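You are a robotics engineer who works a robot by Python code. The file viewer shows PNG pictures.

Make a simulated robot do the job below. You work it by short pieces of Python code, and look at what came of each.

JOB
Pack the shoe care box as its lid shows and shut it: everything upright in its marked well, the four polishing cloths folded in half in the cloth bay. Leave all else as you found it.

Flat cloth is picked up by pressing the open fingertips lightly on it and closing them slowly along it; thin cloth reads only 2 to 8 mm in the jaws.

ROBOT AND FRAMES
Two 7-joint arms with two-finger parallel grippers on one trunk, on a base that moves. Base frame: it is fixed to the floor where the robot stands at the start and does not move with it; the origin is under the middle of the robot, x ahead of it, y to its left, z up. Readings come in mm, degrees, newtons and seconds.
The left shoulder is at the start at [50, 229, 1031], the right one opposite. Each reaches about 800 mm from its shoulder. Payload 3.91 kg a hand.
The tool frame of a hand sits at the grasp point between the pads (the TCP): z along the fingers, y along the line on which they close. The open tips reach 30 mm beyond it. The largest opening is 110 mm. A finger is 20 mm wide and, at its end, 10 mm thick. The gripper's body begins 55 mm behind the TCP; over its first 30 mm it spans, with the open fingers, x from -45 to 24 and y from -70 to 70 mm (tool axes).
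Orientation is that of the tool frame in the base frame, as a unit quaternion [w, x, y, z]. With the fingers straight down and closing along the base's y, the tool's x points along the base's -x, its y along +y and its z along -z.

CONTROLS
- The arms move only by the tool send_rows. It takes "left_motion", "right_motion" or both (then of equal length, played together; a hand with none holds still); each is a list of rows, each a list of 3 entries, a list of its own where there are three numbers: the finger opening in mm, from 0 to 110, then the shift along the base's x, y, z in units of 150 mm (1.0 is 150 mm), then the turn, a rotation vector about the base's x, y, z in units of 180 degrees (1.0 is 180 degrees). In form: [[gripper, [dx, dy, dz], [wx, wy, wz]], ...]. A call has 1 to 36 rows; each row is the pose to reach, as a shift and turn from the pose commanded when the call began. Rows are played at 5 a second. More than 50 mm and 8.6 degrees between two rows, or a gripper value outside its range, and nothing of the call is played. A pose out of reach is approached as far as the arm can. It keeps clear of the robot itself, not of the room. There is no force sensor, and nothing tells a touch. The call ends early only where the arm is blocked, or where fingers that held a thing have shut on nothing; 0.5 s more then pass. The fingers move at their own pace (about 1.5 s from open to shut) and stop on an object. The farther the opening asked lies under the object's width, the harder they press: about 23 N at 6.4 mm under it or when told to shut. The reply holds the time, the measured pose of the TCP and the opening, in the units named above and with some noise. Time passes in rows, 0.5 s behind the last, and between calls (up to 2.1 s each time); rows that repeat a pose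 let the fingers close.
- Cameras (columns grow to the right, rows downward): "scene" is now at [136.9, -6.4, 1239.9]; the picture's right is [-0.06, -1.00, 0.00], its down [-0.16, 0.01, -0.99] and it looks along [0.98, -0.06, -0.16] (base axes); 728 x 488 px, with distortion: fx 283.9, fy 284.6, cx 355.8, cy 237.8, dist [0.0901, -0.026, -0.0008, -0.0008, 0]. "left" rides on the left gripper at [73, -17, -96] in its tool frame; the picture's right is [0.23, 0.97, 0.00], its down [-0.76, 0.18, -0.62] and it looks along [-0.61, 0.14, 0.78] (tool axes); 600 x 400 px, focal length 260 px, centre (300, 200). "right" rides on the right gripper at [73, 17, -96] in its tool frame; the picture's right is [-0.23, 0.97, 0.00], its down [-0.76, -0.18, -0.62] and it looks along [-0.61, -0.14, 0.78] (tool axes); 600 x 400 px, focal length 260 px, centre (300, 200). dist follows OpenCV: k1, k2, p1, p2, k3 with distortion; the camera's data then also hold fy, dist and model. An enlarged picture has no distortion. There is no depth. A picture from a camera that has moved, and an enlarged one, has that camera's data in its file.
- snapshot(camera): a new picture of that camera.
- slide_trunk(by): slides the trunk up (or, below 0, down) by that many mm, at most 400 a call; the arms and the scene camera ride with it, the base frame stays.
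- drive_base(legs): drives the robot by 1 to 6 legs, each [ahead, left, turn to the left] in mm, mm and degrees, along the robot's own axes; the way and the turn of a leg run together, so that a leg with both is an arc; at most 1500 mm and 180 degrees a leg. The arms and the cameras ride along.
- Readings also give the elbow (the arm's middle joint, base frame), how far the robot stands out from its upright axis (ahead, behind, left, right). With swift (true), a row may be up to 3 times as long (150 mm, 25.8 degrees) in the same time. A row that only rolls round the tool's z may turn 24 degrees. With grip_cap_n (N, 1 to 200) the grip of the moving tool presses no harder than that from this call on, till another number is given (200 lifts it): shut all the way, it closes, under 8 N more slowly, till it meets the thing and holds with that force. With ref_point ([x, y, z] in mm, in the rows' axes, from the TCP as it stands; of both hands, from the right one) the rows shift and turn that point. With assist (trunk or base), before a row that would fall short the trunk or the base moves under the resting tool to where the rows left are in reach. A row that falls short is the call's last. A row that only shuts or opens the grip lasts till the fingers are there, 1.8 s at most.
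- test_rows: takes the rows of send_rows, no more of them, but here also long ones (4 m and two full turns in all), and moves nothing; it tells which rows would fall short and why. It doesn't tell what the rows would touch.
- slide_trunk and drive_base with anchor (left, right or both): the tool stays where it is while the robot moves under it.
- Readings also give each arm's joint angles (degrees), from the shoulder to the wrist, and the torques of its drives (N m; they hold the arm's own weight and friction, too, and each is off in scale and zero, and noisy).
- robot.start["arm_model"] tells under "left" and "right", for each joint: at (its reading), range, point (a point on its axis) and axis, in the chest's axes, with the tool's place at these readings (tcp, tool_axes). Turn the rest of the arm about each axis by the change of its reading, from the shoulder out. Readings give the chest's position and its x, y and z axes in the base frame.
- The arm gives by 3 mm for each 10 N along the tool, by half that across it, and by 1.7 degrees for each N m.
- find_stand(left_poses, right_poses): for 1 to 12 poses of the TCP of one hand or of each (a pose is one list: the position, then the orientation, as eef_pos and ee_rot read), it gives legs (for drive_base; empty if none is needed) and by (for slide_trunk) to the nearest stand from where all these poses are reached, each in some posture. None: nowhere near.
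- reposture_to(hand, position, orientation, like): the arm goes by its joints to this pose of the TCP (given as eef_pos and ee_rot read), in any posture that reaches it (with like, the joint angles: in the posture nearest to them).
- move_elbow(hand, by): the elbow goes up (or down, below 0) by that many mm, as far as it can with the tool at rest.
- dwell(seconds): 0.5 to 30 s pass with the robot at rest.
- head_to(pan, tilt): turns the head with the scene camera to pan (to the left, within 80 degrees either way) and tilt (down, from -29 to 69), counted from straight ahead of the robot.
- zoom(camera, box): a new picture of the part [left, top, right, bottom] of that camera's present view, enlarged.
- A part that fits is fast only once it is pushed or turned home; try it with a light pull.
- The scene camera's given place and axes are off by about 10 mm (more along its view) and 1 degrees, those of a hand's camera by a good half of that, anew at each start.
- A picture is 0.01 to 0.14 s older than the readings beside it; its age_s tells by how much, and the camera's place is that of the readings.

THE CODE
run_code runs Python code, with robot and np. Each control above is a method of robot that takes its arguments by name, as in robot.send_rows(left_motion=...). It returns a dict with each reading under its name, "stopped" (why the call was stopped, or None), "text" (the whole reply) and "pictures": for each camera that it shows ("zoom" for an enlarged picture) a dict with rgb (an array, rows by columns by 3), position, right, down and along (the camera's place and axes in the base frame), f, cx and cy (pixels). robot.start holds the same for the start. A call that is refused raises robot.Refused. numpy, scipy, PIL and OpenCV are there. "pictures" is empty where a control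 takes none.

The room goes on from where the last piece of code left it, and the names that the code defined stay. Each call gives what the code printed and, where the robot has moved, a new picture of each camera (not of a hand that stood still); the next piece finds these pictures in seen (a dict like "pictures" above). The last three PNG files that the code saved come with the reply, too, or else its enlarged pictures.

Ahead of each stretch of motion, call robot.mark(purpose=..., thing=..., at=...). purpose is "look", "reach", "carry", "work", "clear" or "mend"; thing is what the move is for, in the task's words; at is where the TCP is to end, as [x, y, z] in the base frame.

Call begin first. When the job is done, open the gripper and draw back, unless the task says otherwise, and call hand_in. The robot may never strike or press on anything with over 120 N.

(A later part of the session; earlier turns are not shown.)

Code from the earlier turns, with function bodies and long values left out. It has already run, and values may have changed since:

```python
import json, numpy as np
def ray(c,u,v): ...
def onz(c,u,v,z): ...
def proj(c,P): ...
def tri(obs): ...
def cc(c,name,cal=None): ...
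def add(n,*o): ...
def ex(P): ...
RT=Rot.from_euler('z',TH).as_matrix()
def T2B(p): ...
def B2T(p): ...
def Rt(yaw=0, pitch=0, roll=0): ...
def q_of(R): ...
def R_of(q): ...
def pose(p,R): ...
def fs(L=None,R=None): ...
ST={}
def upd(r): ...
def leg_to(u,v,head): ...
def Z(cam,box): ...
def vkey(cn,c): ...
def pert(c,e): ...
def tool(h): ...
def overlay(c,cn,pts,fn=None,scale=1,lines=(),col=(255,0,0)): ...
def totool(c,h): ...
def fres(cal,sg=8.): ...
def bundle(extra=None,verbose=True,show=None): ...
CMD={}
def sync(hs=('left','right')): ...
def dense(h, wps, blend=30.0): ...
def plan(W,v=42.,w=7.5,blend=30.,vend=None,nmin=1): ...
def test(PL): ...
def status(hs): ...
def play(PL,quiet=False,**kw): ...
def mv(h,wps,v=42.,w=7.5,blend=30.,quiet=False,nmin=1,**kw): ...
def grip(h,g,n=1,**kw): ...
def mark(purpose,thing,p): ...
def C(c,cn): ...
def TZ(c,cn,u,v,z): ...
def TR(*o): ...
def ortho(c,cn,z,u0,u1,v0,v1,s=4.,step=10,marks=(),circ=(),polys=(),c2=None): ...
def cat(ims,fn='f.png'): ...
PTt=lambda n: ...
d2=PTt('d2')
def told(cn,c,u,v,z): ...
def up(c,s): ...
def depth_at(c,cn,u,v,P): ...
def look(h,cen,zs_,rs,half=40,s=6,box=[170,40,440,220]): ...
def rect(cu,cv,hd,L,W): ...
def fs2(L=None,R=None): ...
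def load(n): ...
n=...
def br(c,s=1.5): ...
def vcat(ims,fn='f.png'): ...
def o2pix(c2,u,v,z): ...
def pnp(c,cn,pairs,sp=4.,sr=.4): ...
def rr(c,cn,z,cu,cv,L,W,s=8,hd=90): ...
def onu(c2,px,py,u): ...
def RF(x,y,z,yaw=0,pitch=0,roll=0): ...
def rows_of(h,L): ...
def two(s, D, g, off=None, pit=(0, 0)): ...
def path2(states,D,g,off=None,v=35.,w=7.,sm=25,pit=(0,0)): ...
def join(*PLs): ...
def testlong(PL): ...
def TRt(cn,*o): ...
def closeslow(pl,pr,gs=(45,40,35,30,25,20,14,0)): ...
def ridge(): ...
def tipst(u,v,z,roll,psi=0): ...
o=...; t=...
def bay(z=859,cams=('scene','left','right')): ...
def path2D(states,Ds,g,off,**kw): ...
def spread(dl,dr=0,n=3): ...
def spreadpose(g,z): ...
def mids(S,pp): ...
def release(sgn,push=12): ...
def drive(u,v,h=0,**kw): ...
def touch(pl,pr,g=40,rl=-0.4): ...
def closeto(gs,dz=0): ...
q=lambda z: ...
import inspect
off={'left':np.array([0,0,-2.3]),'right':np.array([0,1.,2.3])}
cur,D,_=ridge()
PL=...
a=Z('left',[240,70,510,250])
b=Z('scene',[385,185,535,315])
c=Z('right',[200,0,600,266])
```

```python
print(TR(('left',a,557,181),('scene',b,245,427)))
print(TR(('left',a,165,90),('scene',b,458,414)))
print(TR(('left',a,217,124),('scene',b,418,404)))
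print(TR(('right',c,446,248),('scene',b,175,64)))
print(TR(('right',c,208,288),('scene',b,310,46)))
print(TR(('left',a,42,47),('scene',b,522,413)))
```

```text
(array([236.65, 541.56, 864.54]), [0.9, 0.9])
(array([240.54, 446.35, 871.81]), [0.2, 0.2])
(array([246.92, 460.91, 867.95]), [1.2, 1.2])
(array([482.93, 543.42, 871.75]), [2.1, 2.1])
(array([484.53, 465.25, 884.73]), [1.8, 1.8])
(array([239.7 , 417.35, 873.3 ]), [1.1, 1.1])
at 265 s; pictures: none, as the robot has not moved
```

```python
PL={}
for h in('left','right'):
    p,R,g=CMD[h];p=np.array(p)
    q=p+[0,-8,0.5]
    PL[h]=[(p+[0,-4,0.3],R,0),(q,R,0),(q,R,16),(q+[0,-3,6],R,16),(q+[0,-3,25],R,16),(q+[0,4,55],R,16),(q+[0,14,75],R,16)]
print(test(PL))
mark('clear','cream polishing cloth',PL['right'][-1][0])
try: play(PL)
except RuntimeError as e: print(e)
```

```text
every row is in reach
left at [264.22 459.55 988.6 ] err [ 0.06 -0.66 -0.14] ang 0.2 open 15.6 elbow [ 206.  787. 1191.] J [103.8, -17.6, -96.1, 66.1, 107.5, -76.0, 82.5]
right at [462.34 460.34 993.3 ] err [-0.5  -0.87 -0.04] ang 0.4 open 15.9 elbow [ 208.  331. 1177.] J [101.3, 24.7, -100.3, 62.0, -86.5, 95.6, -143.9]
at 267 s; pictures: scene, right, left
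```

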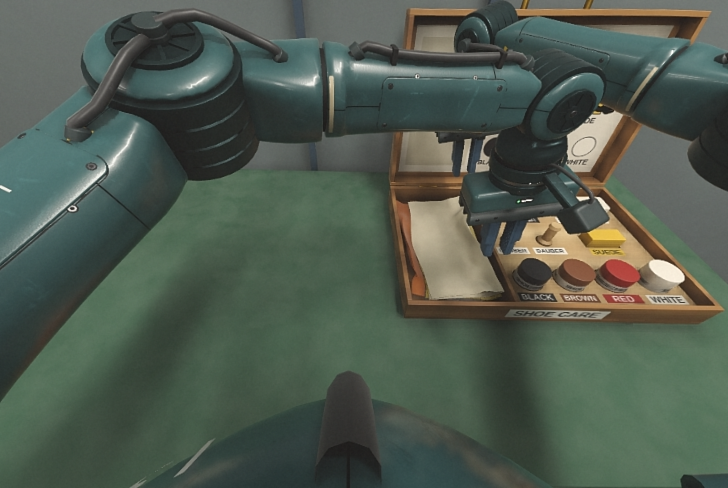

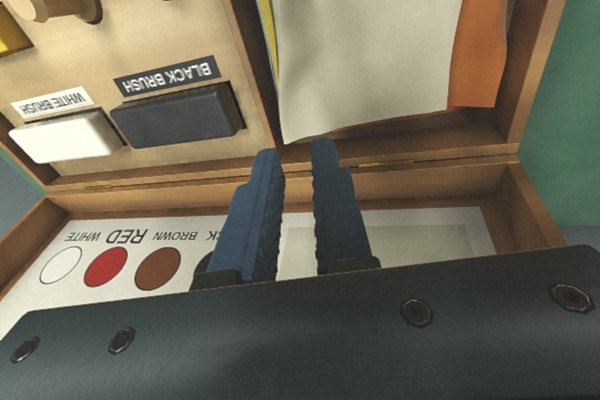

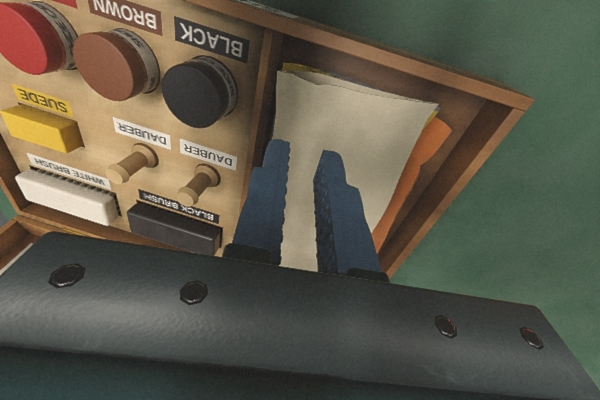

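```python
a=Z('left',[255,40,475,187]);b=Z('scene',[385,185,535,315]);c=Z('right',[240,0,540,200])
```

```text
at 267 s; pictures: 820_zoom.png, 821_zoom.png, 822_zoom.png
```

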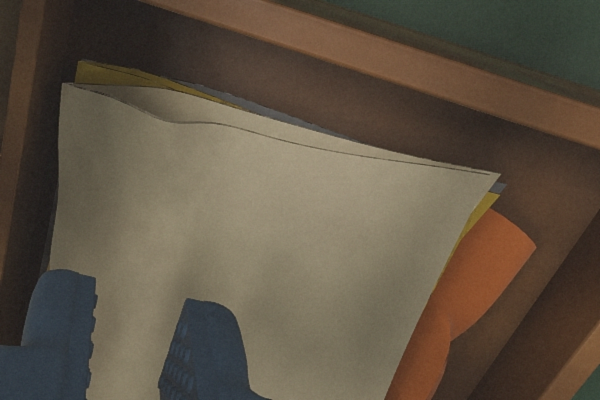

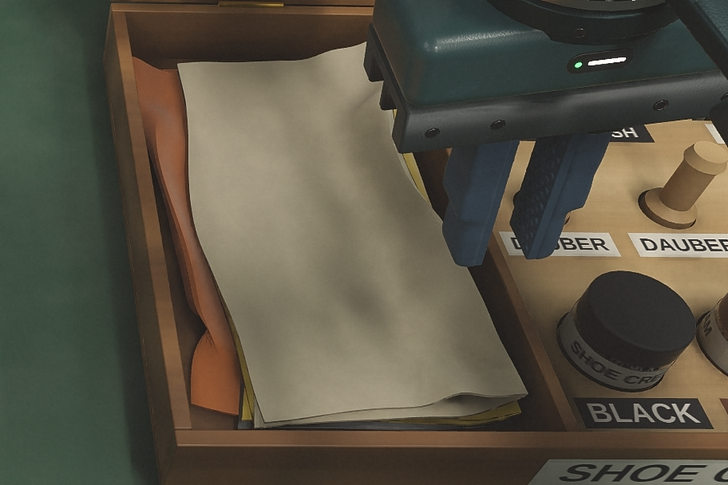

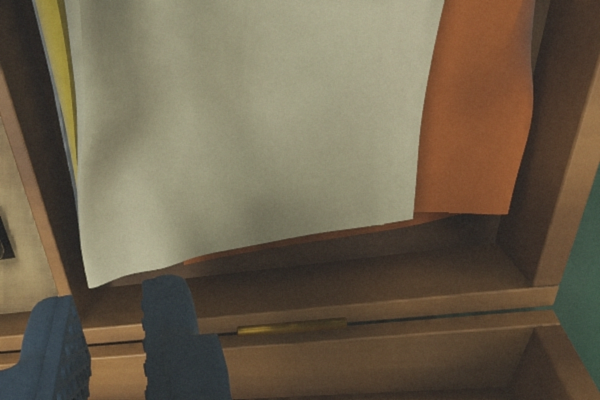

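```python
print(TR(('left',a,62,84),('scene',b,528,395)))
print(TR(('left',a,499,174),('scene',b,254,427)))
print(TR(('right',c,90,288),('scene',b,366,43)))
print(TR(('right',c,413,219),('scene',b,178,63)))
am=robot.start['arm_model']['right']
print(am)
print(ST['chest position'],ST['chest axes'])
```

```text
(array([244.04, 416.48, 881.39]), [0.9, 0.9])
(array([236.54, 537.36, 864.78]), [0.9, 0.9])
(array([496.49, 421.44, 876.13]), [3.1, 3.1])
(array([484.27, 542.21, 870.87]), [2.5, 2.5])
{'at': [162.25, 33.55, -114.59, 90.81, -31.51, 109.74, -125.6], 'range': [[-66.0, 170.0], [-23.0, 147.0], [-147.0, 147.0], [2.0, 144.0], [-164.0, 164.0], [-115.0, 115.0], [-172.0, 172.0]], 'point': [[50.0, -164.6, 0.0], [50.0, -229.0, 0.0], [73.6, -280.4, 73.8], [139.7, -385.2, 253.1], [197.4, -322.5, 301.8], [308.7, -166.3, 371.2], [308.6, -166.0, 316.2]], 'axis': [[0.0, -1.0, 0.0], [0.9524, 0.0, -0.3048], [0.254, -0.5526, 0.7938], [-0.7959, 0.3469, 0.4962], [0.5459, 0.7655, 0.3405], [-0.8153, 0.5789, 0.0056], [-0.0029, 0.0056, -1.0]], 'slides': [False, False, False, False, False, False, False], 'tcp': [308.2, -165.3, 181.2], 'tool_axes': [[-1.0, -0.0039, 0.0029], [-0.0039, 1.0, 0.0056], [-0.0029, 0.0056, -1.0]]}
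[484.9, 422.5, 1123.6] [[0.9683, -0.2499, 0.0], [0.2499, 0.9683, 0.0], [0.0, 0.0, 1.0]]
at 267 s; pictures: none, as the robot has not moved
```

```python
HG=np.array([509.,893.])
def lidpose(al,phi,r=324.,v=343.,lead=15.,hg=HG):
    a=np.radians(al);H=np.array([hg[0]-r*np.cos(a),v,hg[1]+r*np.sin(a)]);f=np.radians(phi);d=np.array([np.cos(f),0,-np.sin(f)])
    return H-lead*d,Rt(-90,0,90-phi)
print(lidpose(102,45))
def trial(phi0,phi1,dz=0,dv=0,du=0):
    o=np.array([-du,-dv,-dz])
    W=[(np.array([430,420,1100])+o*.5,Rt(-35,0,10),20),(np.array([450,360,1230])+o,Rt(-75,0,35),24),(lidpose(102,phi0,lead=100)[0]+o,lidpose(102,phi0)[1],24)]
    for al in np.linspace(102,0,14):
        p,R=lidpose(al,phi0+(phi1-phi0)*(102-al)/102);W.append((p+o,R,24))
    return W
Wl=[(np.array([240,600,1030]),Rt(-5,0,-5),16),(np.array([230,900,1040]),Rt(-20,0,0),40)]
```

```text
(array([ 565.76,  343.  , 1220.53]), array([[ 0.25,  0.68,  0.68],
       [ 0.97, -0.18, -0.18],
       [ 0.  ,  0.71, -0.71]]))
at 267 s; pictures: none, as the robot has not moved
```

```python
for (p0,p1,dz,dv,du) in [(45,60,0,0,0),(45,70,0,0,0),(45,60,120,0,0),(45,70,120,0,0),(45,55,120,100,0),(45,60,0,100,0)]:
    W=trial(p0,p1,dz,dv,du)
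    L=[Wl[0]]+[Wl[1]]*(len(W)-1)
    try: print(p0,p1,dz,dv,du,test({'left':L,'right':W}))
    except Exception as e: print(e)
```

```text
45 60 0 0 0 right hand would fall short: row 14, 15, 16, 17 (row 14: joint 4 at its end (1 is at the shoulder); short by 21.0 mm and 0.0 degrees; the last pose is in reach with the trunk moved by 100.0 mm; with assist the robot looks for a place from which the rows are in reach)
45 70 0 0 0 right hand would fall short: row 15, 16, 17 (row 15: joint 4 at its end (1 is at the shoulder); short by 17.0 mm and 1.0 degrees; the last pose is in reach with the trunk moved by 50.0 mm; with assist the robot looks for a place from which the rows are in reach)
45 60 120 0 0 right hand would fall short: row 13, 14, 15, 16, 17 (row 13: joint 4 at its end (1 is at the shoulder); short by 21.0 mm and 0.0 degrees; another posture of the arm reaches the last pose; with assist the robot looks for a place from which the rows are in reach)
45 70 120 0 0 every row is in reach
45 55 120 100 0 every row is in reach
45 60 0 100 0 every row is in reach
at 267 s; pictures: scene
```

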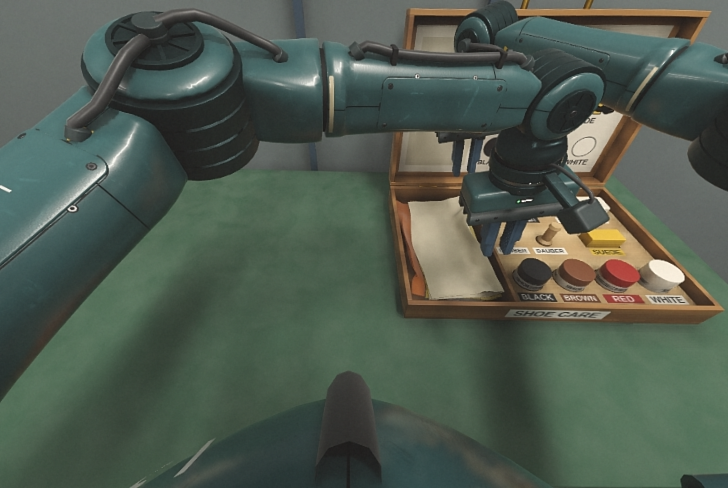

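```python
mark('look','handle of the box lid',CMD['right'][0])
r=upd(robot.head_to(pan=-28,tilt=28))
```

```text
at 269 s; pictures: scene
```

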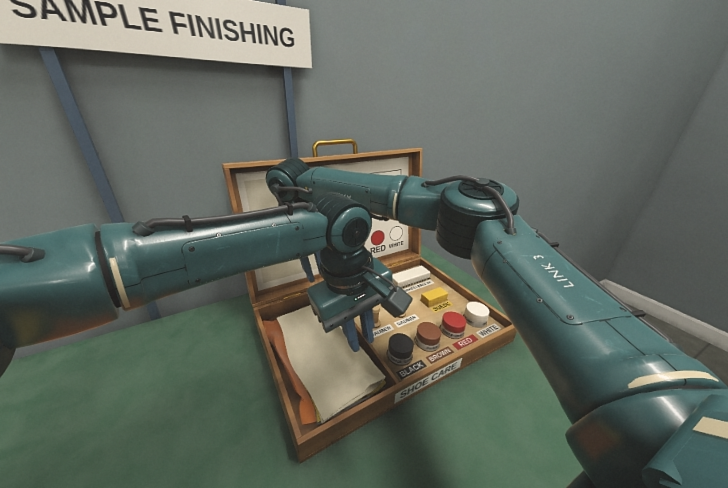

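```python
hA=Z('scene',[295,125,385,185]);hB=Z('scene',[210,130,440,284])
print(B2T(hA['position']))
```

```text
[  -4.71  622.69 1297.4 ]
at 269 s; pictures: 832_zoom.png, 833_zoom.png
```

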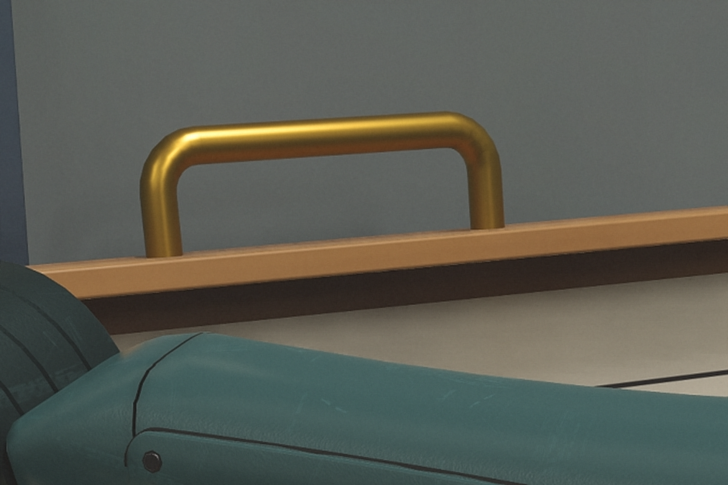

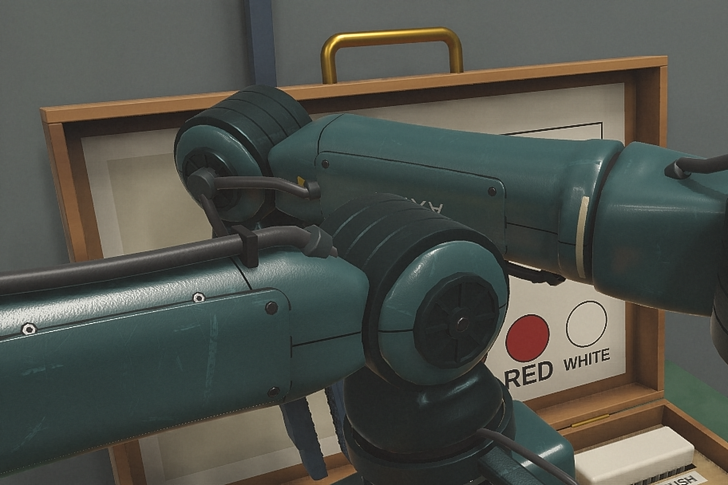

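```python
def ray(c,cam,px,py):
    k=C(c,cam);d=np.array(k['along'])+np.array(k['right'])*(px-k['cx'])/k['f']+np.array(k['down'])*(py-k['cy'])/k['f']
    o=B2T(k['position']);return o,RT.T@d
def atv(c,cam,px,py,v):
    o,d=ray(c,cam,px,py);return o+d*(v-o[1])/d[1]
def atu(c,cam,px,py,u):
    o,d=ray(c,cam,px,py);return o+d*(u-o[0])/d[0]
for u in(565,575,585,595):
    print(u,'corners',atu(hB,'scene',45,111,u),atu(hB,'scene',667,57,u))
for u in(575,585,595,605):
    print(u,'posts',atu(hA,'scene',163,256,u),atu(hA,'scene',487,228,u),'bar',atu(hA,'scene',325,138,u),'top/bot',atu(hA,'scene',325,119,u)[2],atu(hA,'scene',325,157,u)[2])
print('hinge right end',atv(hB,'scene',664,398,111),atu(hB,'scene',664,398,509))
```

```text
565 corners [ 565.    581.16 1187.12] [ 565.   114.5 1186.1]
575 corners [ 575.    580.35 1184.87] [ 575.    105.62 1183.83]
585 corners [ 585.    579.54 1182.63] [ 585.     96.74 1181.57]
595 corners [ 595.    578.73 1180.38] [ 595.     87.86 1179.31]
575 posts [ 575.    400.82 1186.43] [ 575.    302.61 1186.32] bar [ 575.    353.02 1213.81] top/bot 1218.7040827536694 1208.8770878773744
585 posts [ 585.    396.96 1184.21] [ 585.    297.08 1184.09] bar [ 585.    348.34 1212.05] top/bot 1217.032792245619 1207.0387372086054
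595 posts [ 595.    393.1  1181.99] [ 595.    291.55 1181.87] bar [ 595.    343.67 1210.3 ] top/bot 1215.3615017375687 1205.2003865398365
605 posts [ 605.    389.23 1179.77] [ 605.    286.02 1179.65] bar [ 605.    338.99 1208.54] top/bot 1213.6902112295184 1203.3620358710675
hinge right end [516.45 111.   890.62] [509.   118.27 896.61]
at 269 s; pictures: none, as the robot has not moved
```

```python
BAR=np.array([588.,1211.5]);rr=np.linalg.norm(BAR-HG);a0=180-np.degrees(np.arctan2(*(BAR-HG)[::-1]));a1=a0-101.6;print(rr,a0,a1)
def trial(phi0,phi1,dz=0,dv=0,du=0,v=340):
    o=np.array([-du,-dv,-dz])
    lp=lambda al,ph,lead=16:lidpose(al,ph,rr,v,lead)
    W=[(np.array([430,420,1100])+o*.5,Rt(-35,0,10),20),(np.array([450,360,1230])+o,Rt(-75,0,35),24),(lp(a0,phi0,90)[0]+o,lp(a0,phi0)[1],24)]
    for f in np.linspace(0,1,14):
        p,R=lp(a0+(a1-a0)*f,phi0+(phi1-phi0)*f);W.append((p+o,R,24))
    W.append((lp(a1,phi1,60)[0]+o,R,24))
    return W
for (p0,p1,dz,dv,du) in [(45,70,120,0,0),(45,65,150,0,0),(40,60,0,100,0),(45,60,0,100,0),(35,60,0,120,0),(45,55,120,100,0),(50,50,140,130,0),(45,50,140,150,0),(45,45,140,170,0)]:
    W=trial(p0,p1,dz,dv,du)
    L=[Wl[0]]+[Wl[1]]*(len(W)-1)
    try: print(p0,p1,dz,dv,du,test({'left':L,'right':W}))
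    except Exception as e: print(e)
```

```text
328.1512608538934 103.93037555531103 2.3303755553110364
45 70 120 0 0 right hand would fall short: row 15 (row 15: joint 4 at its end (1 is at the shoulder); short by 23.0 mm and 1.0 degrees; the last pose is in reach with the trunk moved by 50.0 mm; with assist the robot looks for a place from which the rows are in reach)
45 65 150 0 0 right hand would fall short: row 14 (row 14: joint 4 at its end (1 is at the shoulder); short by 23.0 mm and 1.0 degrees; another posture of the arm reaches the last pose; with assist the robot looks for a place from which the rows are in reach)
40 60 0 100 0 every row is in reach
45 60 0 100 0 every row is in reach
35 60 0 120 0 every row is in reach
45 55 120 100 0 every row is in reach
50 50 140 130 0 every row is in reach
45 50 140 150 0 every row is in reach
45 45 140 170 0 every row is in reach
at 269 s; pictures: scene
```

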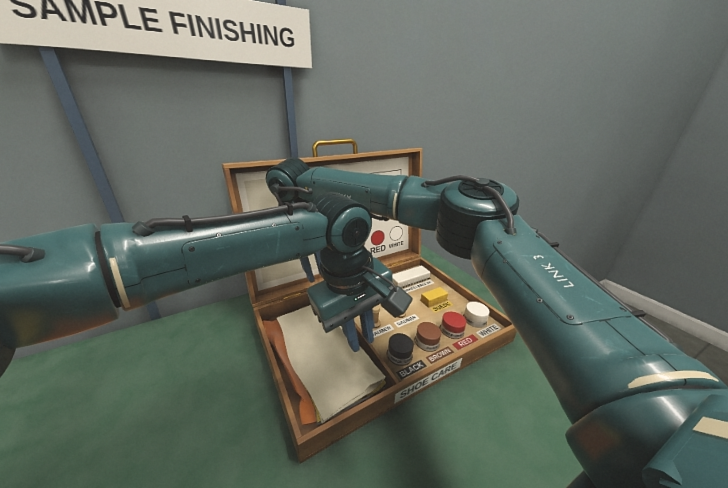

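```python
PH0,PH1=45.,52.
lp=lambda al,ph,lead=16,v=340:lidpose(al,ph,rr,v,lead)
pre,Rpre=lp(a0,PH0,70)
mark('reach','handle of the box lid',lp(a0,PH0)[0])
r=upd(robot.slide_trunk(by=130));sync();print(r['stopped'])
drive(-126,807,0)
PL=plan({'right':[(np.array([455,480,1225]),Rt(-42,0,15),20),(pre+[-28,12,16],Rt(-84,0,42),24),(pre,Rpre,24)],
         'left':[(np.array([250,720,1105]),Rt(-8,0,-5),24),(np.array([250,870,1080]),Rt(-16,0,-2),34),(np.array([260,950,1060]),Rt(-20,0,0),40)]})
print(len(PL['left']),test(PL))
```

```text
None
None base [-126.09  805.14 1253.5 ] 0.06499632277241127
left at [ 265.3   594.04 1118.5 ] err [0. 0. 0.] ang 0.0 open 15.6 elbow [ 205.  922. 1321.] J [103.9, -17.6, -96.2, 66.0, 107.6, -76.0, 82.3]
right at [ 462.97  595.03 1122.7 ] err [0. 0. 0.] ang 0.0 open 15.9 elbow [ 209.  466. 1309.] J [101.8, 24.6, -101.3, 62.0, -85.8, 95.1, -144.0]
18 every row is in reach
at 273 s; pictures: scene, right, left
```

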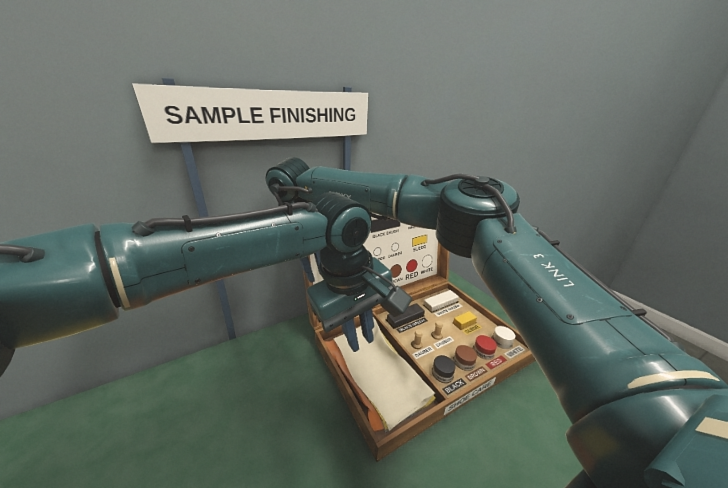

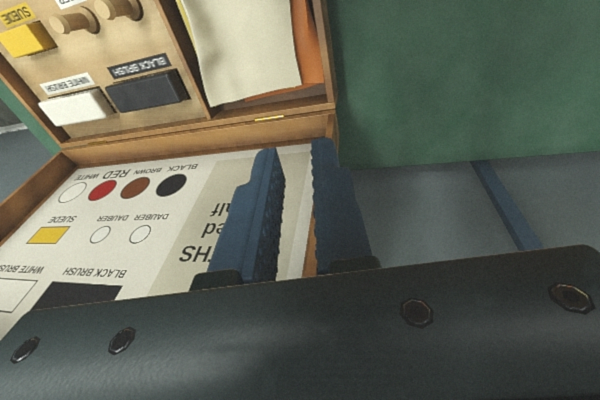

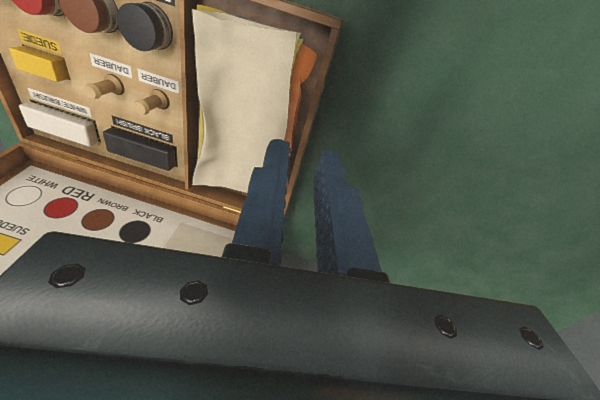

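```python
play(PL)
```

```text
right at [ 538.43  340.91 1261.2 ] err [-0.07  0.91  0.2 ] ang 0.3 open 21.9 elbow [ 115.  340. 1314.] J [107.9, 53.6, -92.6, 57.6, -90.8, 60.9, -85.5]
left at [ 259.69  951.27 1059.6 ] err [-0.31  1.27 -0.4 ] ang 0.3 open 40.2 elbow [ 160. 1229. 1308.] J [104.4, 42.0, -107.3, 118.3, 96.2, -78.4, 54.2]
at 277 s; pictures: scene, right, left
```

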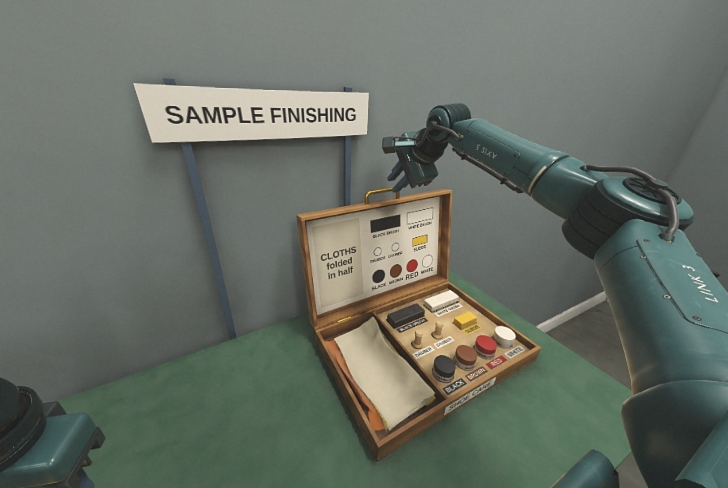

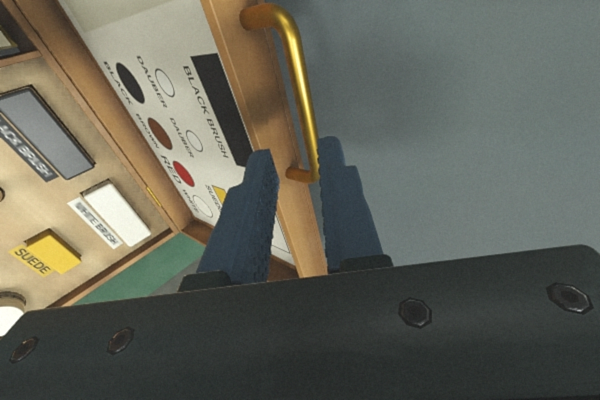

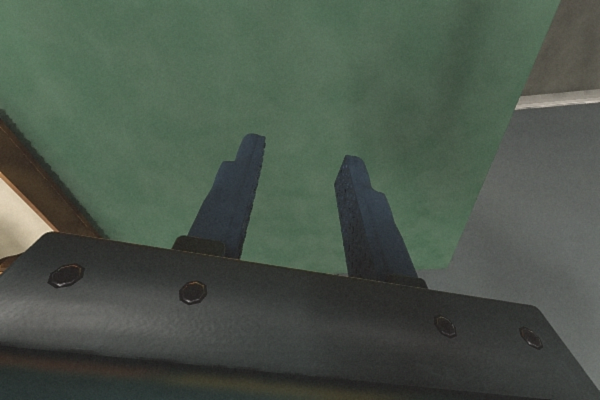

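```python
rA=Z('right',[150,0,450,200]);sA=Z('scene',[345,150,455,224]);sB=Z('scene',[290,270,560,470])
```

```text
at 277 s; pictures: 850_zoom.png, 851_zoom.png, 852_zoom.png
```

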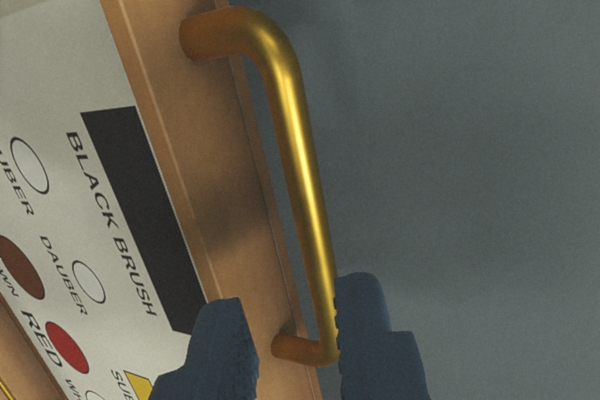

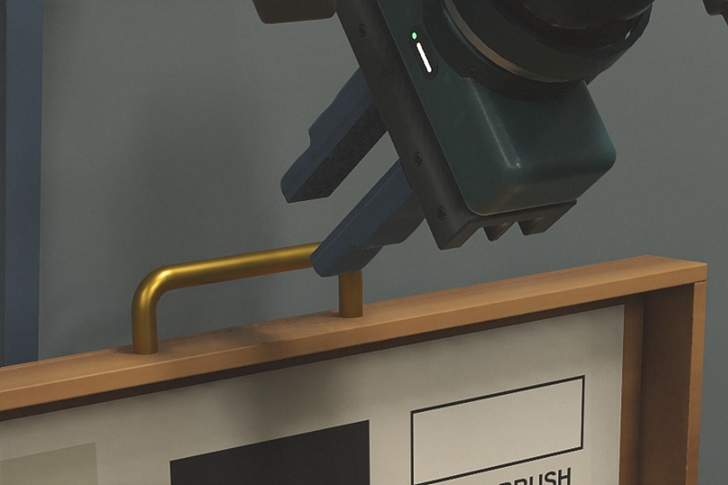

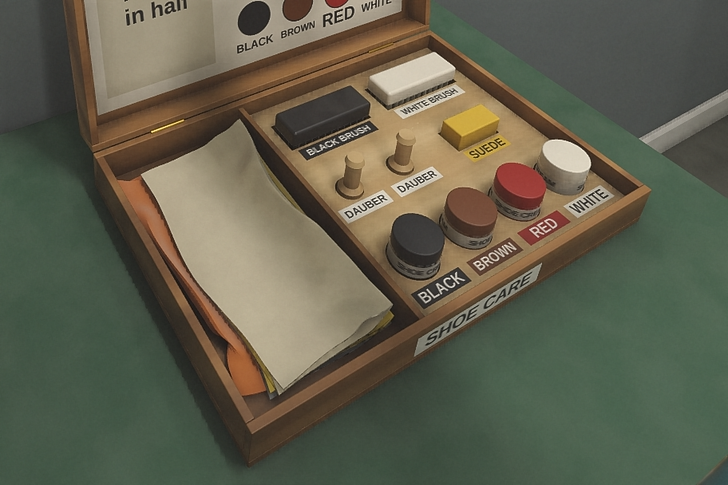

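```python
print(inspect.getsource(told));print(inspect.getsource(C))
print(TR(('right',rA,197,36),('scene',sA,146,351)))
print(TR(('right',rA,281,346),('scene',sA,351,315)))
print(TR(('scene',hA,163,256),('scene',sA,146,351)))
print(TR(('scene',hA,487,228),('scene',sA,351,315)))
# bar line: plane from hand camera, intersect with scene rays
o,d1=ray(rA,'right',287,100);_,d2=ray(rA,'right',326,310);n=np.cross(d1,d2);n/=np.linalg.norm(n);print(o,n)
for c_,px in((sA,(240,263)),(hA,(325,138))):
    o2,d=ray(c_,'scene',*px);P=o2+d*((o-o2)@n)/(d@n);print('bar',P)
# hand camera only: posts 100 apart along v
_,e1=ray(rA,'right',197,36);_,e2=ray(rA,'right',281,346)
t=np.linalg.lstsq(np.c_[e1,-e2],[0,100,0],rcond=None)[0];print('posts by hand cam',o+t[0]*e1,o+t[1]*e2)
# finger tips in picture
for px in((228,298),(350,273)):
    _,e=ray(rA,'right',*px);pt=B2T(tool('right')[0]);s=(pt[1]+10-o[1])/e[1];print('tip',o+s*e)
print(B2T(tool('right')[0]))
```

```text
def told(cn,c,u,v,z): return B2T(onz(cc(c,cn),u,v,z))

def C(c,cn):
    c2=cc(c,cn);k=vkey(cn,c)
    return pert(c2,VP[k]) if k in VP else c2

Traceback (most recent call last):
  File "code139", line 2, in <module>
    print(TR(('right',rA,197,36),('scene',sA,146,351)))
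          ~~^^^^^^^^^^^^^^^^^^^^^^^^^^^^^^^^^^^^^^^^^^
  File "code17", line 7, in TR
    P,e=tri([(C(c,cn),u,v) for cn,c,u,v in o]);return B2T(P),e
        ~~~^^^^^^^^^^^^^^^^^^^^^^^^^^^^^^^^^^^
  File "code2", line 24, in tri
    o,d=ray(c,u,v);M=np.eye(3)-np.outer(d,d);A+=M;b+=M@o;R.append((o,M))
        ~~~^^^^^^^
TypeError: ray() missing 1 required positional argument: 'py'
at 277 s; pictures: none, as the robot has not moved
```

```python
import cv2
def ray(c,u,v):
    if c.get('dist') is not None and np.any(np.array(c['dist'])!=0):
        K=np.array([[c['f'],0,c['cx']],[0,c.get('fy',c['f']),c['cy']],[0,0,1.]]);x,y=cv2.undistortPoints(np.array([[[u,v]]],float),K,np.array(c['dist'],float)).ravel()
    else: x,y=(u-c['cx'])/c['f'],(v-c['cy'])/c['f']
    d=np.array(c['along'])+x*np.array(c['right'])+y*np.array(c['down']);return np.array(c['position'],float),d/np.linalg.norm(d)
def rayT(c,cam,px,py):
    o,d=ray(C(c,cam),px,py);return B2T(o),RT.T@d
def atv(c,cam,px,py,v):
    o,d=rayT(c,cam,px,py);return o+d*(v-o[1])/d[1]
def atu(c,cam,px,py,u):
    o,d=rayT(c,cam,px,py);return o+d*(u-o[0])/d[0]
print(TR(('right',rA,197,36),('scene',sA,146,351)))
print(TR(('right',rA,281,346),('scene',sA,351,315)))
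print(TR(('scene',hA,163,256),('scene',sA,146,351)))
print(TR(('scene',hA,487,228),('scene',sA,351,315)))
o,d1=rayT(rA,'right',287,100);_,d2=rayT(rA,'right',326,310);n=np.cross(d1,d2);n/=np.linalg.norm(n);print(o,n)
for c_,px in((sA,(240,263)),(hA,(325,138))):
    o2,d=rayT(c_,'scene',*px);P=o2+d*((o-o2)@n)/(d@n);print('bar',P)
_,e1=rayT(rA,'right',197,36);_,e2=rayT(rA,'right',281,346)
t=np.linalg.lstsq(np.c_[e1,-e2],[0,100,0],rcond=None)[0];print('posts by hand cam',o+t[0]*e1,o+t[1]*e2)
pt=B2T(tool('right')[0]);print(pt)
for px in((238,299),(338,277)):
    _,e=rayT(rA,'right',*px);s=(pt[1]+10-o[1])/e[1];P=o+s*e;print('tip',P,(RT@(P-pt))@tool('right')[1])
```

```text
(array([ 589.25,  398.09, 1185.1 ]), [3.6, 3.6])
(array([ 593.4 ,  292.63, 1180.83]), [1.4, 1.4])
(array([ 585.88,  396.49, 1184.14]), [0.2, 0.2])
(array([ 586.74,  296.09, 1183.73]), [0.0, 0.0])
[ 491.79  404.71 1332.97] [-0.75  0.02 -0.66]
bar [ 597.34  346.48 1210.13]
bar [ 597.45  342.52 1209.87]
posts by hand cam [ 588.59  400.71 1190.58] [ 587.77  300.72 1190.01]
[ 538.43  340.91 1261.2 ]
tip [ 550.36  350.91 1233.48] [ 10.1  -11.09  28.04]
tip [ 568.58  350.91 1249.59] [ 9.98 13.19 29.5 ]
at 277 s; pictures: none, as the robot has not moved
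```

```python
HG=np.array([510.5,896.5]);BAR=np.array([592.3,1215.8]);rr=np.linalg.norm(BAR-HG);a0=180-np.degrees(np.arctan2(*(BAR-HG)[::-1]));a1=a0-101.6;print(rr,a0,a1)
lp=lambda al,ph,lead=16,v=343:lidpose(al,ph,rr,v,lead,HG)
g0,R0=lp(a0,PH0);yv=np.array([.707,0,.707])
mark('reach','handle of the box lid',g0)
PL=plan({'right':[(lp(a0,PH0,45)[0]+1.5*yv,R0,22),(g0+1.0*yv,R0,22)]},v=18,blend=15)
print(len(PL['right']),test(PL))
play(PL)
```

```text
329.61148341646106 104.36930568995832 2.7693056899583297
6 every row is in reach
right at [ 581.54  343.93 1227.5 ] err [-0.15  0.93 -0.32] ang 0.1 open 21.9 elbow [ 154.  375. 1303.] J [102.2, 44.5, -91.1, 42.5, -88.0, 56.6, -92.5]
at 278 s; pictures: scene, right
```

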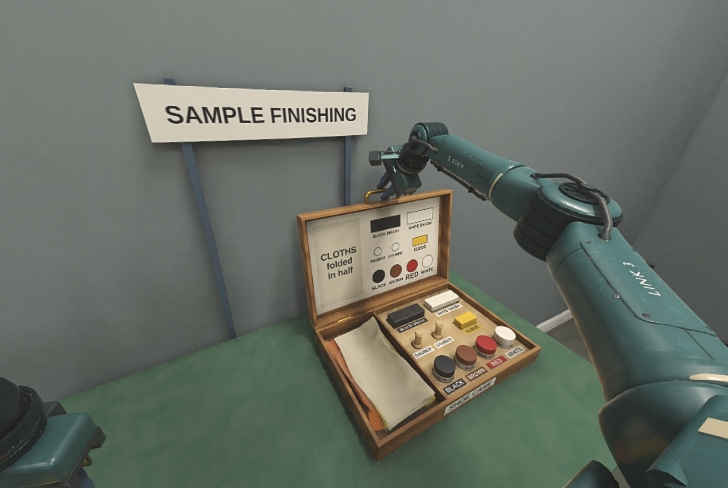

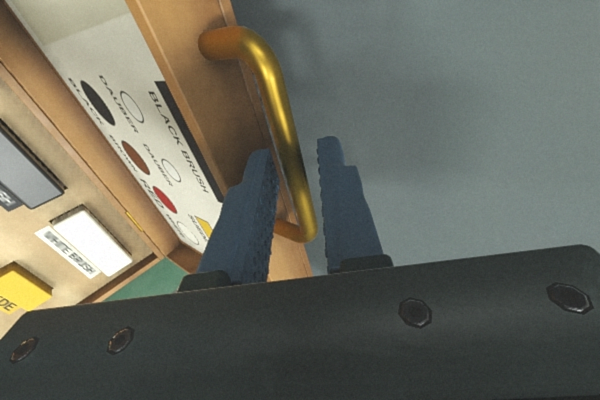

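```python
rB=Z('right',[160,10,460,260]);sC=Z('scene',[345,150,455,224])
print(rB['rgb'].shape)
```

```text
(400, 600, 3)
at 278 s; pictures: 856_zoom.png, 857_zoom.png
```

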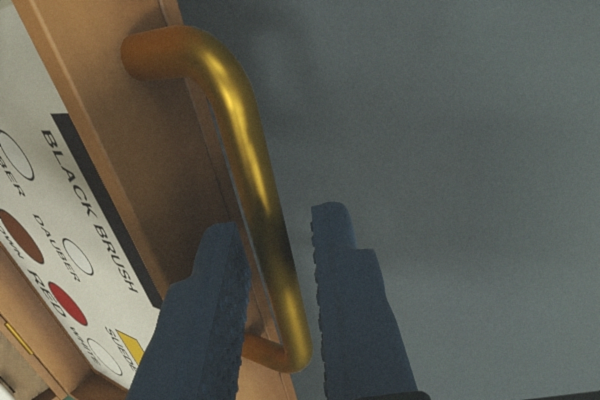

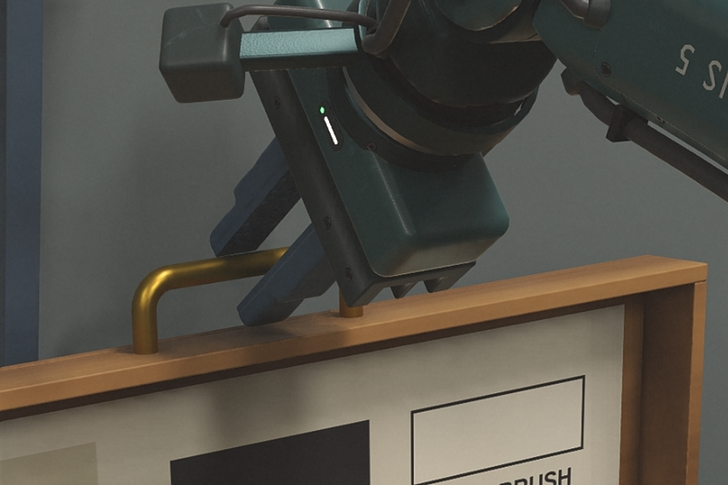

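```python
pt=B2T(tool('right')[0]);Rr=tool('right')[1]
tf=lambda P:(RT@(P-pt))@Rr
o,e1=rayT(rB,'right',143,55);_,e2=rayT(rB,'right',246,345)
t=np.linalg.lstsq(np.c_[e1,-e2],[0,100,0],rcond=None)[0];print('posts',o+t[0]*e1,o+t[1]*e2)
print(TR(('right',rA,197,36),('right',rB,143,55)))
_,d1=rayT(rB,'right',238,120);_,d2=rayT(rB,'right',288,310);n2=np.cross(d1,d2);n2/=np.linalg.norm(n2)
o1,_=rayT(rA,'right',0,0)
P=np.linalg.solve(np.array([n,n2,[0,1,0]]),[n@o1,n2@o,344]);print('two planes',P,tf(P))
# by width
_,a_=rayT(rB,'right',229,160);_,b_=rayT(rB,'right',270,149);dist=10/np.arccos(a_@b_);m=(a_+b_)/np.linalg.norm(a_+b_);print('by width',o+dist*m,tf(o+dist*m))
```

```text
posts [ 589.68  399.88 1189.05] [ 588.13  299.91 1188.28]
(array([ 589.  ,  400.33, 1190.17]), [0.4, 0.4])
two planes [ 595.3   344.   1212.38] [ 0.07 -0.93 20.42]
by width [ 592.28  376.88 1218.1 ] [32.95  1.02 14.24]
at 278 s; pictures: none, as the robot has not moved
```

```python
BAR=np.array([594.,1215.3]);HG=np.array([511.,896.]);rr=np.linalg.norm(BAR-HG);a0=180-np.degrees(np.arctan2(*(BAR-HG)[::-1]));a1=a0-101.6;print(rr,a0,a1)
lp=lambda al,ph,lead=15,v=343:lidpose(al,ph,rr,v,lead,HG)
g0,R0=lp(a0,PH0);print(g0)
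play({'right':[(g0,R0,14),(g0,R0,0),(g0,R0,0)]},grip_cap_n=12)
```

```text
329.91133657393465 104.57119072270936 2.971190722709366
[ 583.39  343.   1225.91]
right at [ 582.41  344.15 1225.1 ] err [-0.98  1.15 -0.81] ang 0.6 open 9.9 elbow [ 156.  377. 1302.] J [102.0, 43.9, -91.1, 41.4, -87.7, 56.8, -92.6]
at 280 s; pictures: scene, right
```

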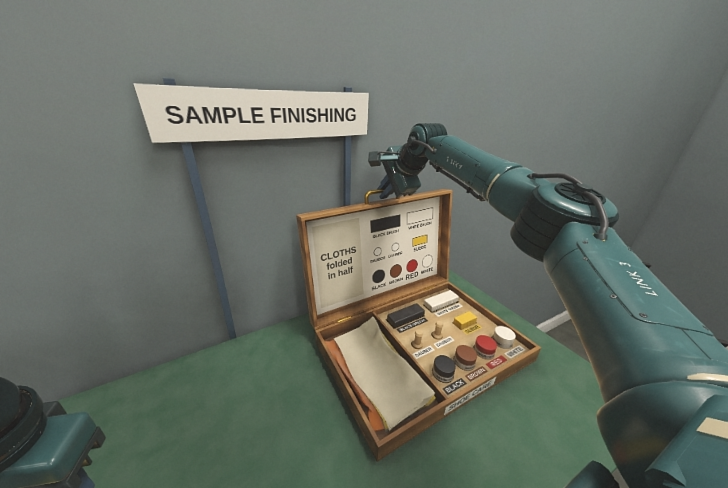

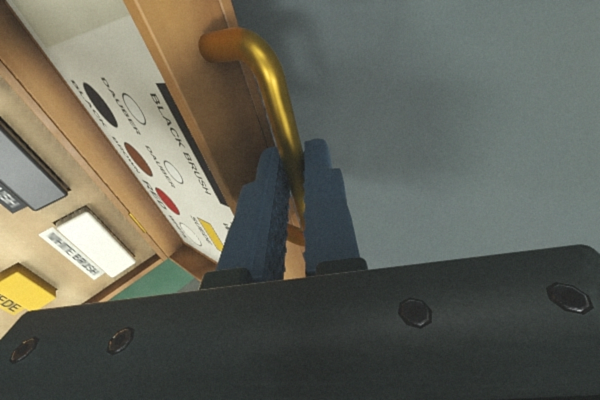

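```python
def arc(f0,f1,step=5.5,ramp=2.5,dr=lambda f:-2*min(1,f*4),hg=None):
    S=abs(f1-f0)*101.6/step;N=int(np.ceil(S+ramp));k=np.arange(N)+.5;sp=np.minimum(1,np.minimum(k/ramp,(N-k)/ramp));fs=f0+(f1-f0)*np.cumsum(sp)/sp.sum()
    return [(*lidpose(a0+(a1-a0)*f,PH0+(PH1-PH0)*f,rr+dr(f),343.5,15,HG if hg is None else hg),0) for f in fs]
full=arc(0,1);print(len(full),test({'right':full}))
mark('work','lid of the shoe care box',full[-1][0])
PL={'right':arc(0,0.6)};print(len(PL['right']))
play(PL)
```

```text
21 every row is in reach
14
right at [ 263.35  343.9  1132.9 ] err [-0.43  0.4  -0.64] ang 0.2 open 9.9 elbow [-151.  277. 1228.] J [106.4, 108.4, -98.0, 125.0, -102.8, 60.1, -70.4]
at 283 s; pictures: scene, right
```

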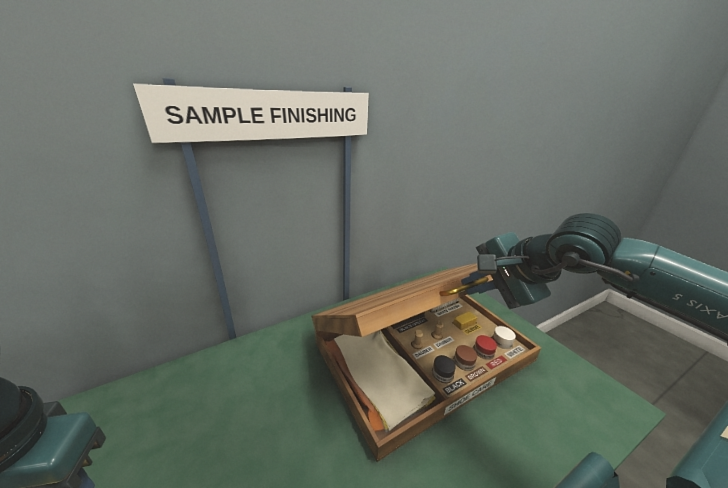

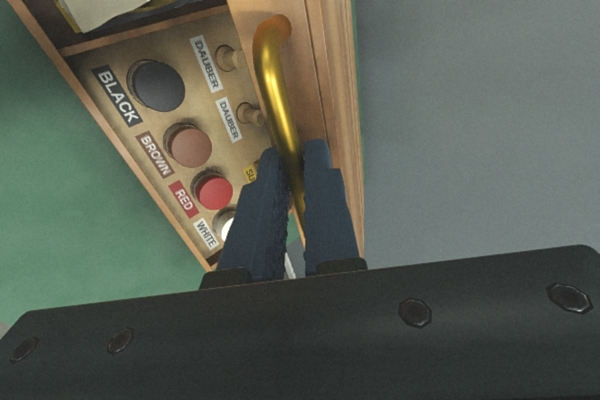

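```python
PL={'right':arc(0.6,0.975,step=5.,ramp=3)};print(len(PL['right']),test(PL))
play(PL)
```

```text
11 every row is in reach
right at [177.54 343.55 938.3 ] err [ 2.21  0.05 -0.98] ang 0.7 open 9.9 elbow [-216.  304. 1204.] J [103.7, 121.2, -134.4, 125.3, -130.9, 31.2, -67.9]
at 286 s; pictures: scene, right
```

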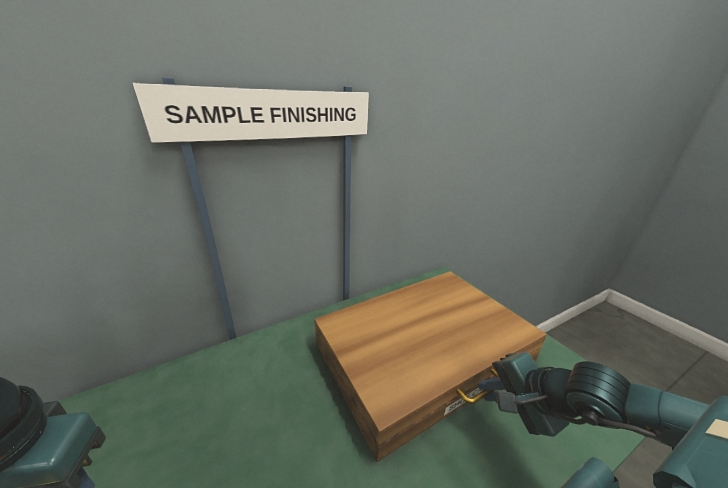

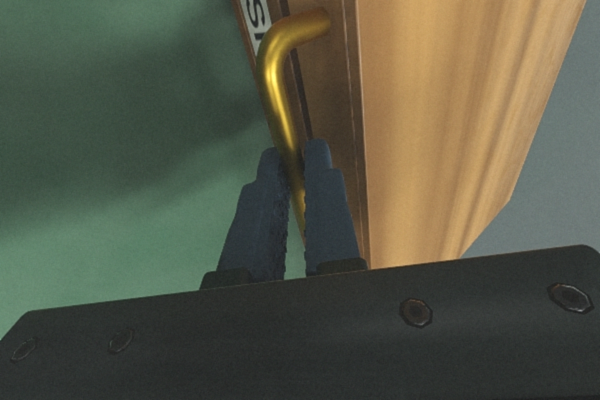

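```python
sD=Z('scene',[350,400,440,470]);sE=Z('scene',[300,300,560,474]);rC=Z('right',[210,0,390,120])
```

```text
at 286 s; pictures: 866_zoom.png, 867_zoom.png, 868_zoom.png
```

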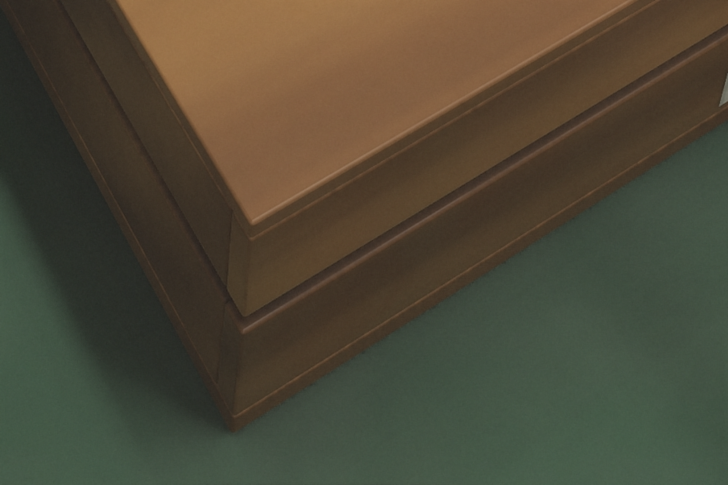

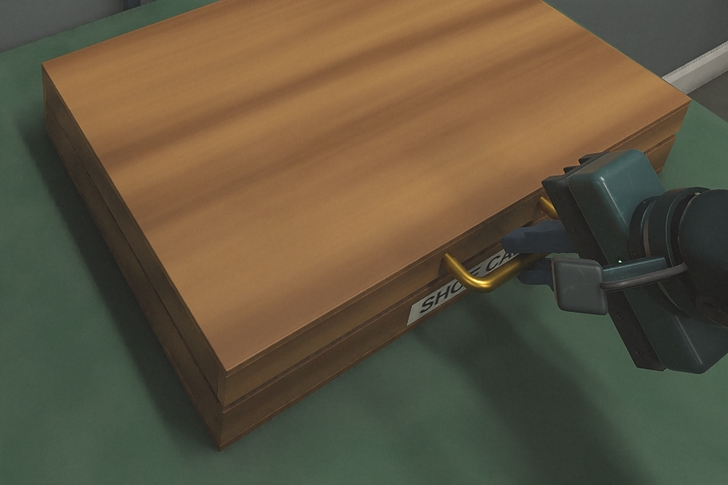

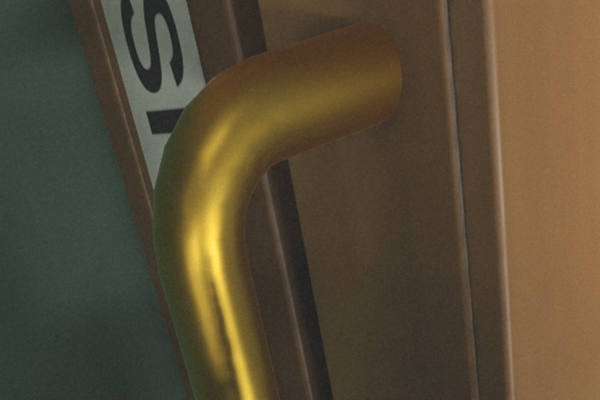

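```python
for px in((233,432),(243,324),(245,316),(252,224)): print(atu(sD,'scene',*px,212))
p,R,g=CMD['right'];p=np.array(p)
play({'right':[(p+[1.2,0,-3],R,0),(p+[2,0,-6],R,0)]})
```

```text
[212.   581.8  853.21]
[212.   582.06 900.8 ]
[212.   581.7  903.82]
[212.   582.36 941.49]
right at [177.3  343.69 932.7 ] err [-0.04  0.19 -0.58] ang 0.2 open 9.9 elbow [-213.  303. 1203.] J [104.3, 120.6, -135.7, 124.6, -131.6, 31.0, -67.3]
at 286 s; pictures: scene, right
```

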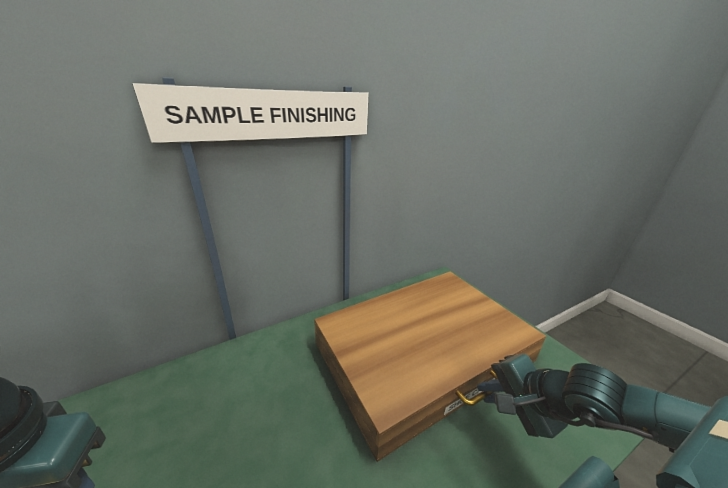

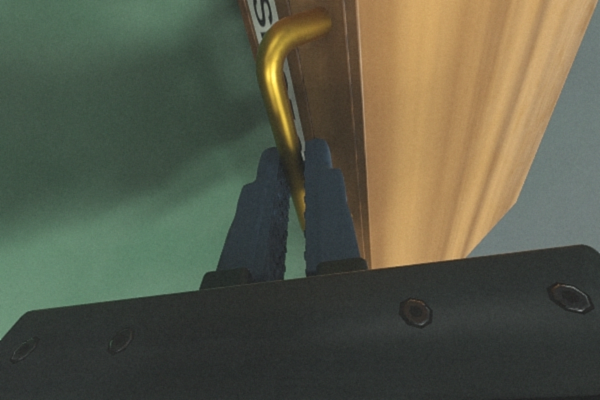

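```python
sD=Z('scene',[350,400,440,470]);rC=Z('right',[210,0,390,120]);sF=Z('scene',[305,310,395,470])
```

```text
at 286 s; pictures: 871_zoom.png, 872_zoom.png, 873_zoom.png
```

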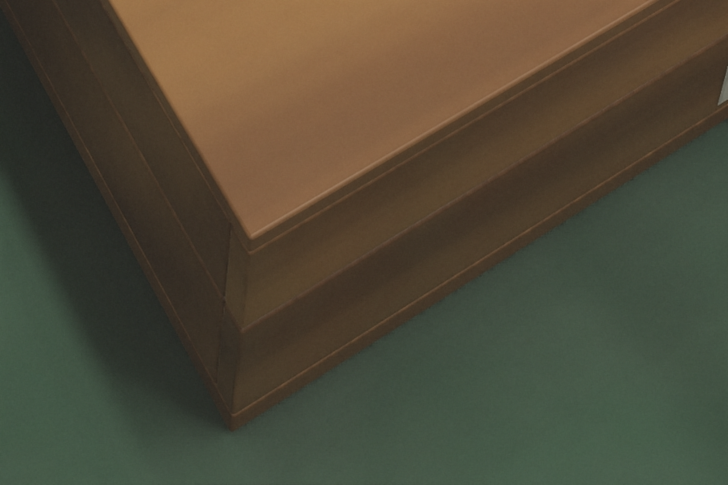

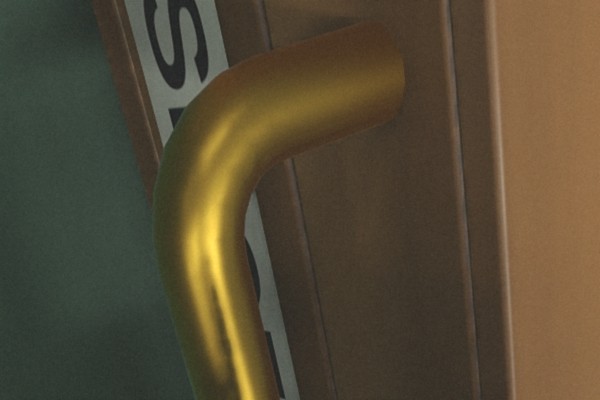

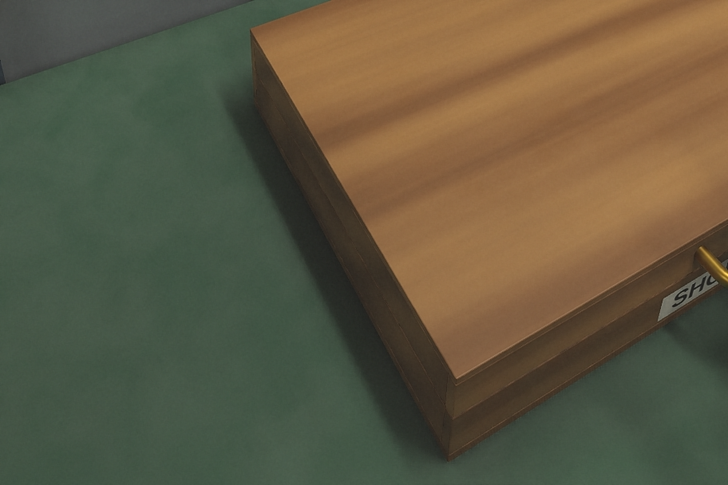

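```python
p,R,g=CMD['right'];p=np.array(p);d=RT.T@R[:,2];yv=np.array([np.sin(np.radians(52)),0,np.cos(np.radians(52))]);print(d)
q=p-1.5*yv
end=np.array([150,320,1070.])
L=[(q,R,19),(q,R,19),(q-10*d,R,19),(q-28*d,R,19)]
sv=list(CMD['right']);CMD['right']=list(L[-1])
L+=plan({'right':[(q-55*d,R,30),(end,Rt(-80,0,15),60)]},v=35)['right'];CMD['right']=sv
print(len(L),test({'right':L}))
```

```text
[ 0.62  0.   -0.79]
11 every row is in reach
at 286 s; pictures: scene
```

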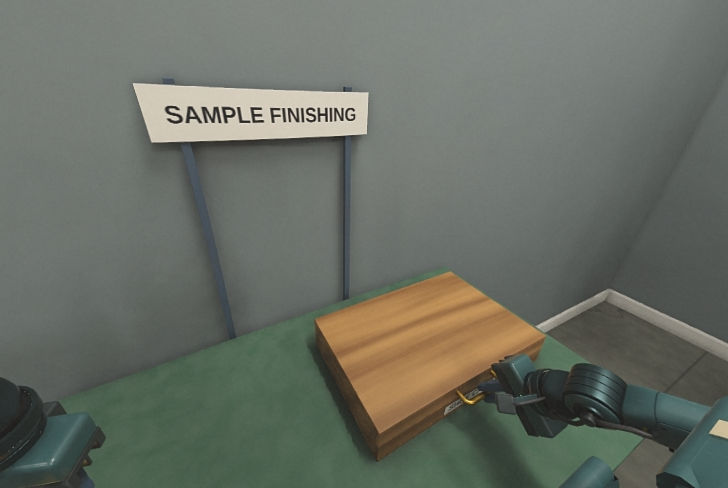

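```python
mark('clear','handle of the box lid',end)
play({'right':L})
```

```text
right at [ 149.84  321.57 1070.5 ] err [-0.16  1.57  0.5 ] ang 0.2 open 58.2 elbow [-198.  291. 1262.] J [86.1, 117.0, -87.3, 124.6, -88.2, 73.5, -92.3]
at 289 s; pictures: scene, right
```

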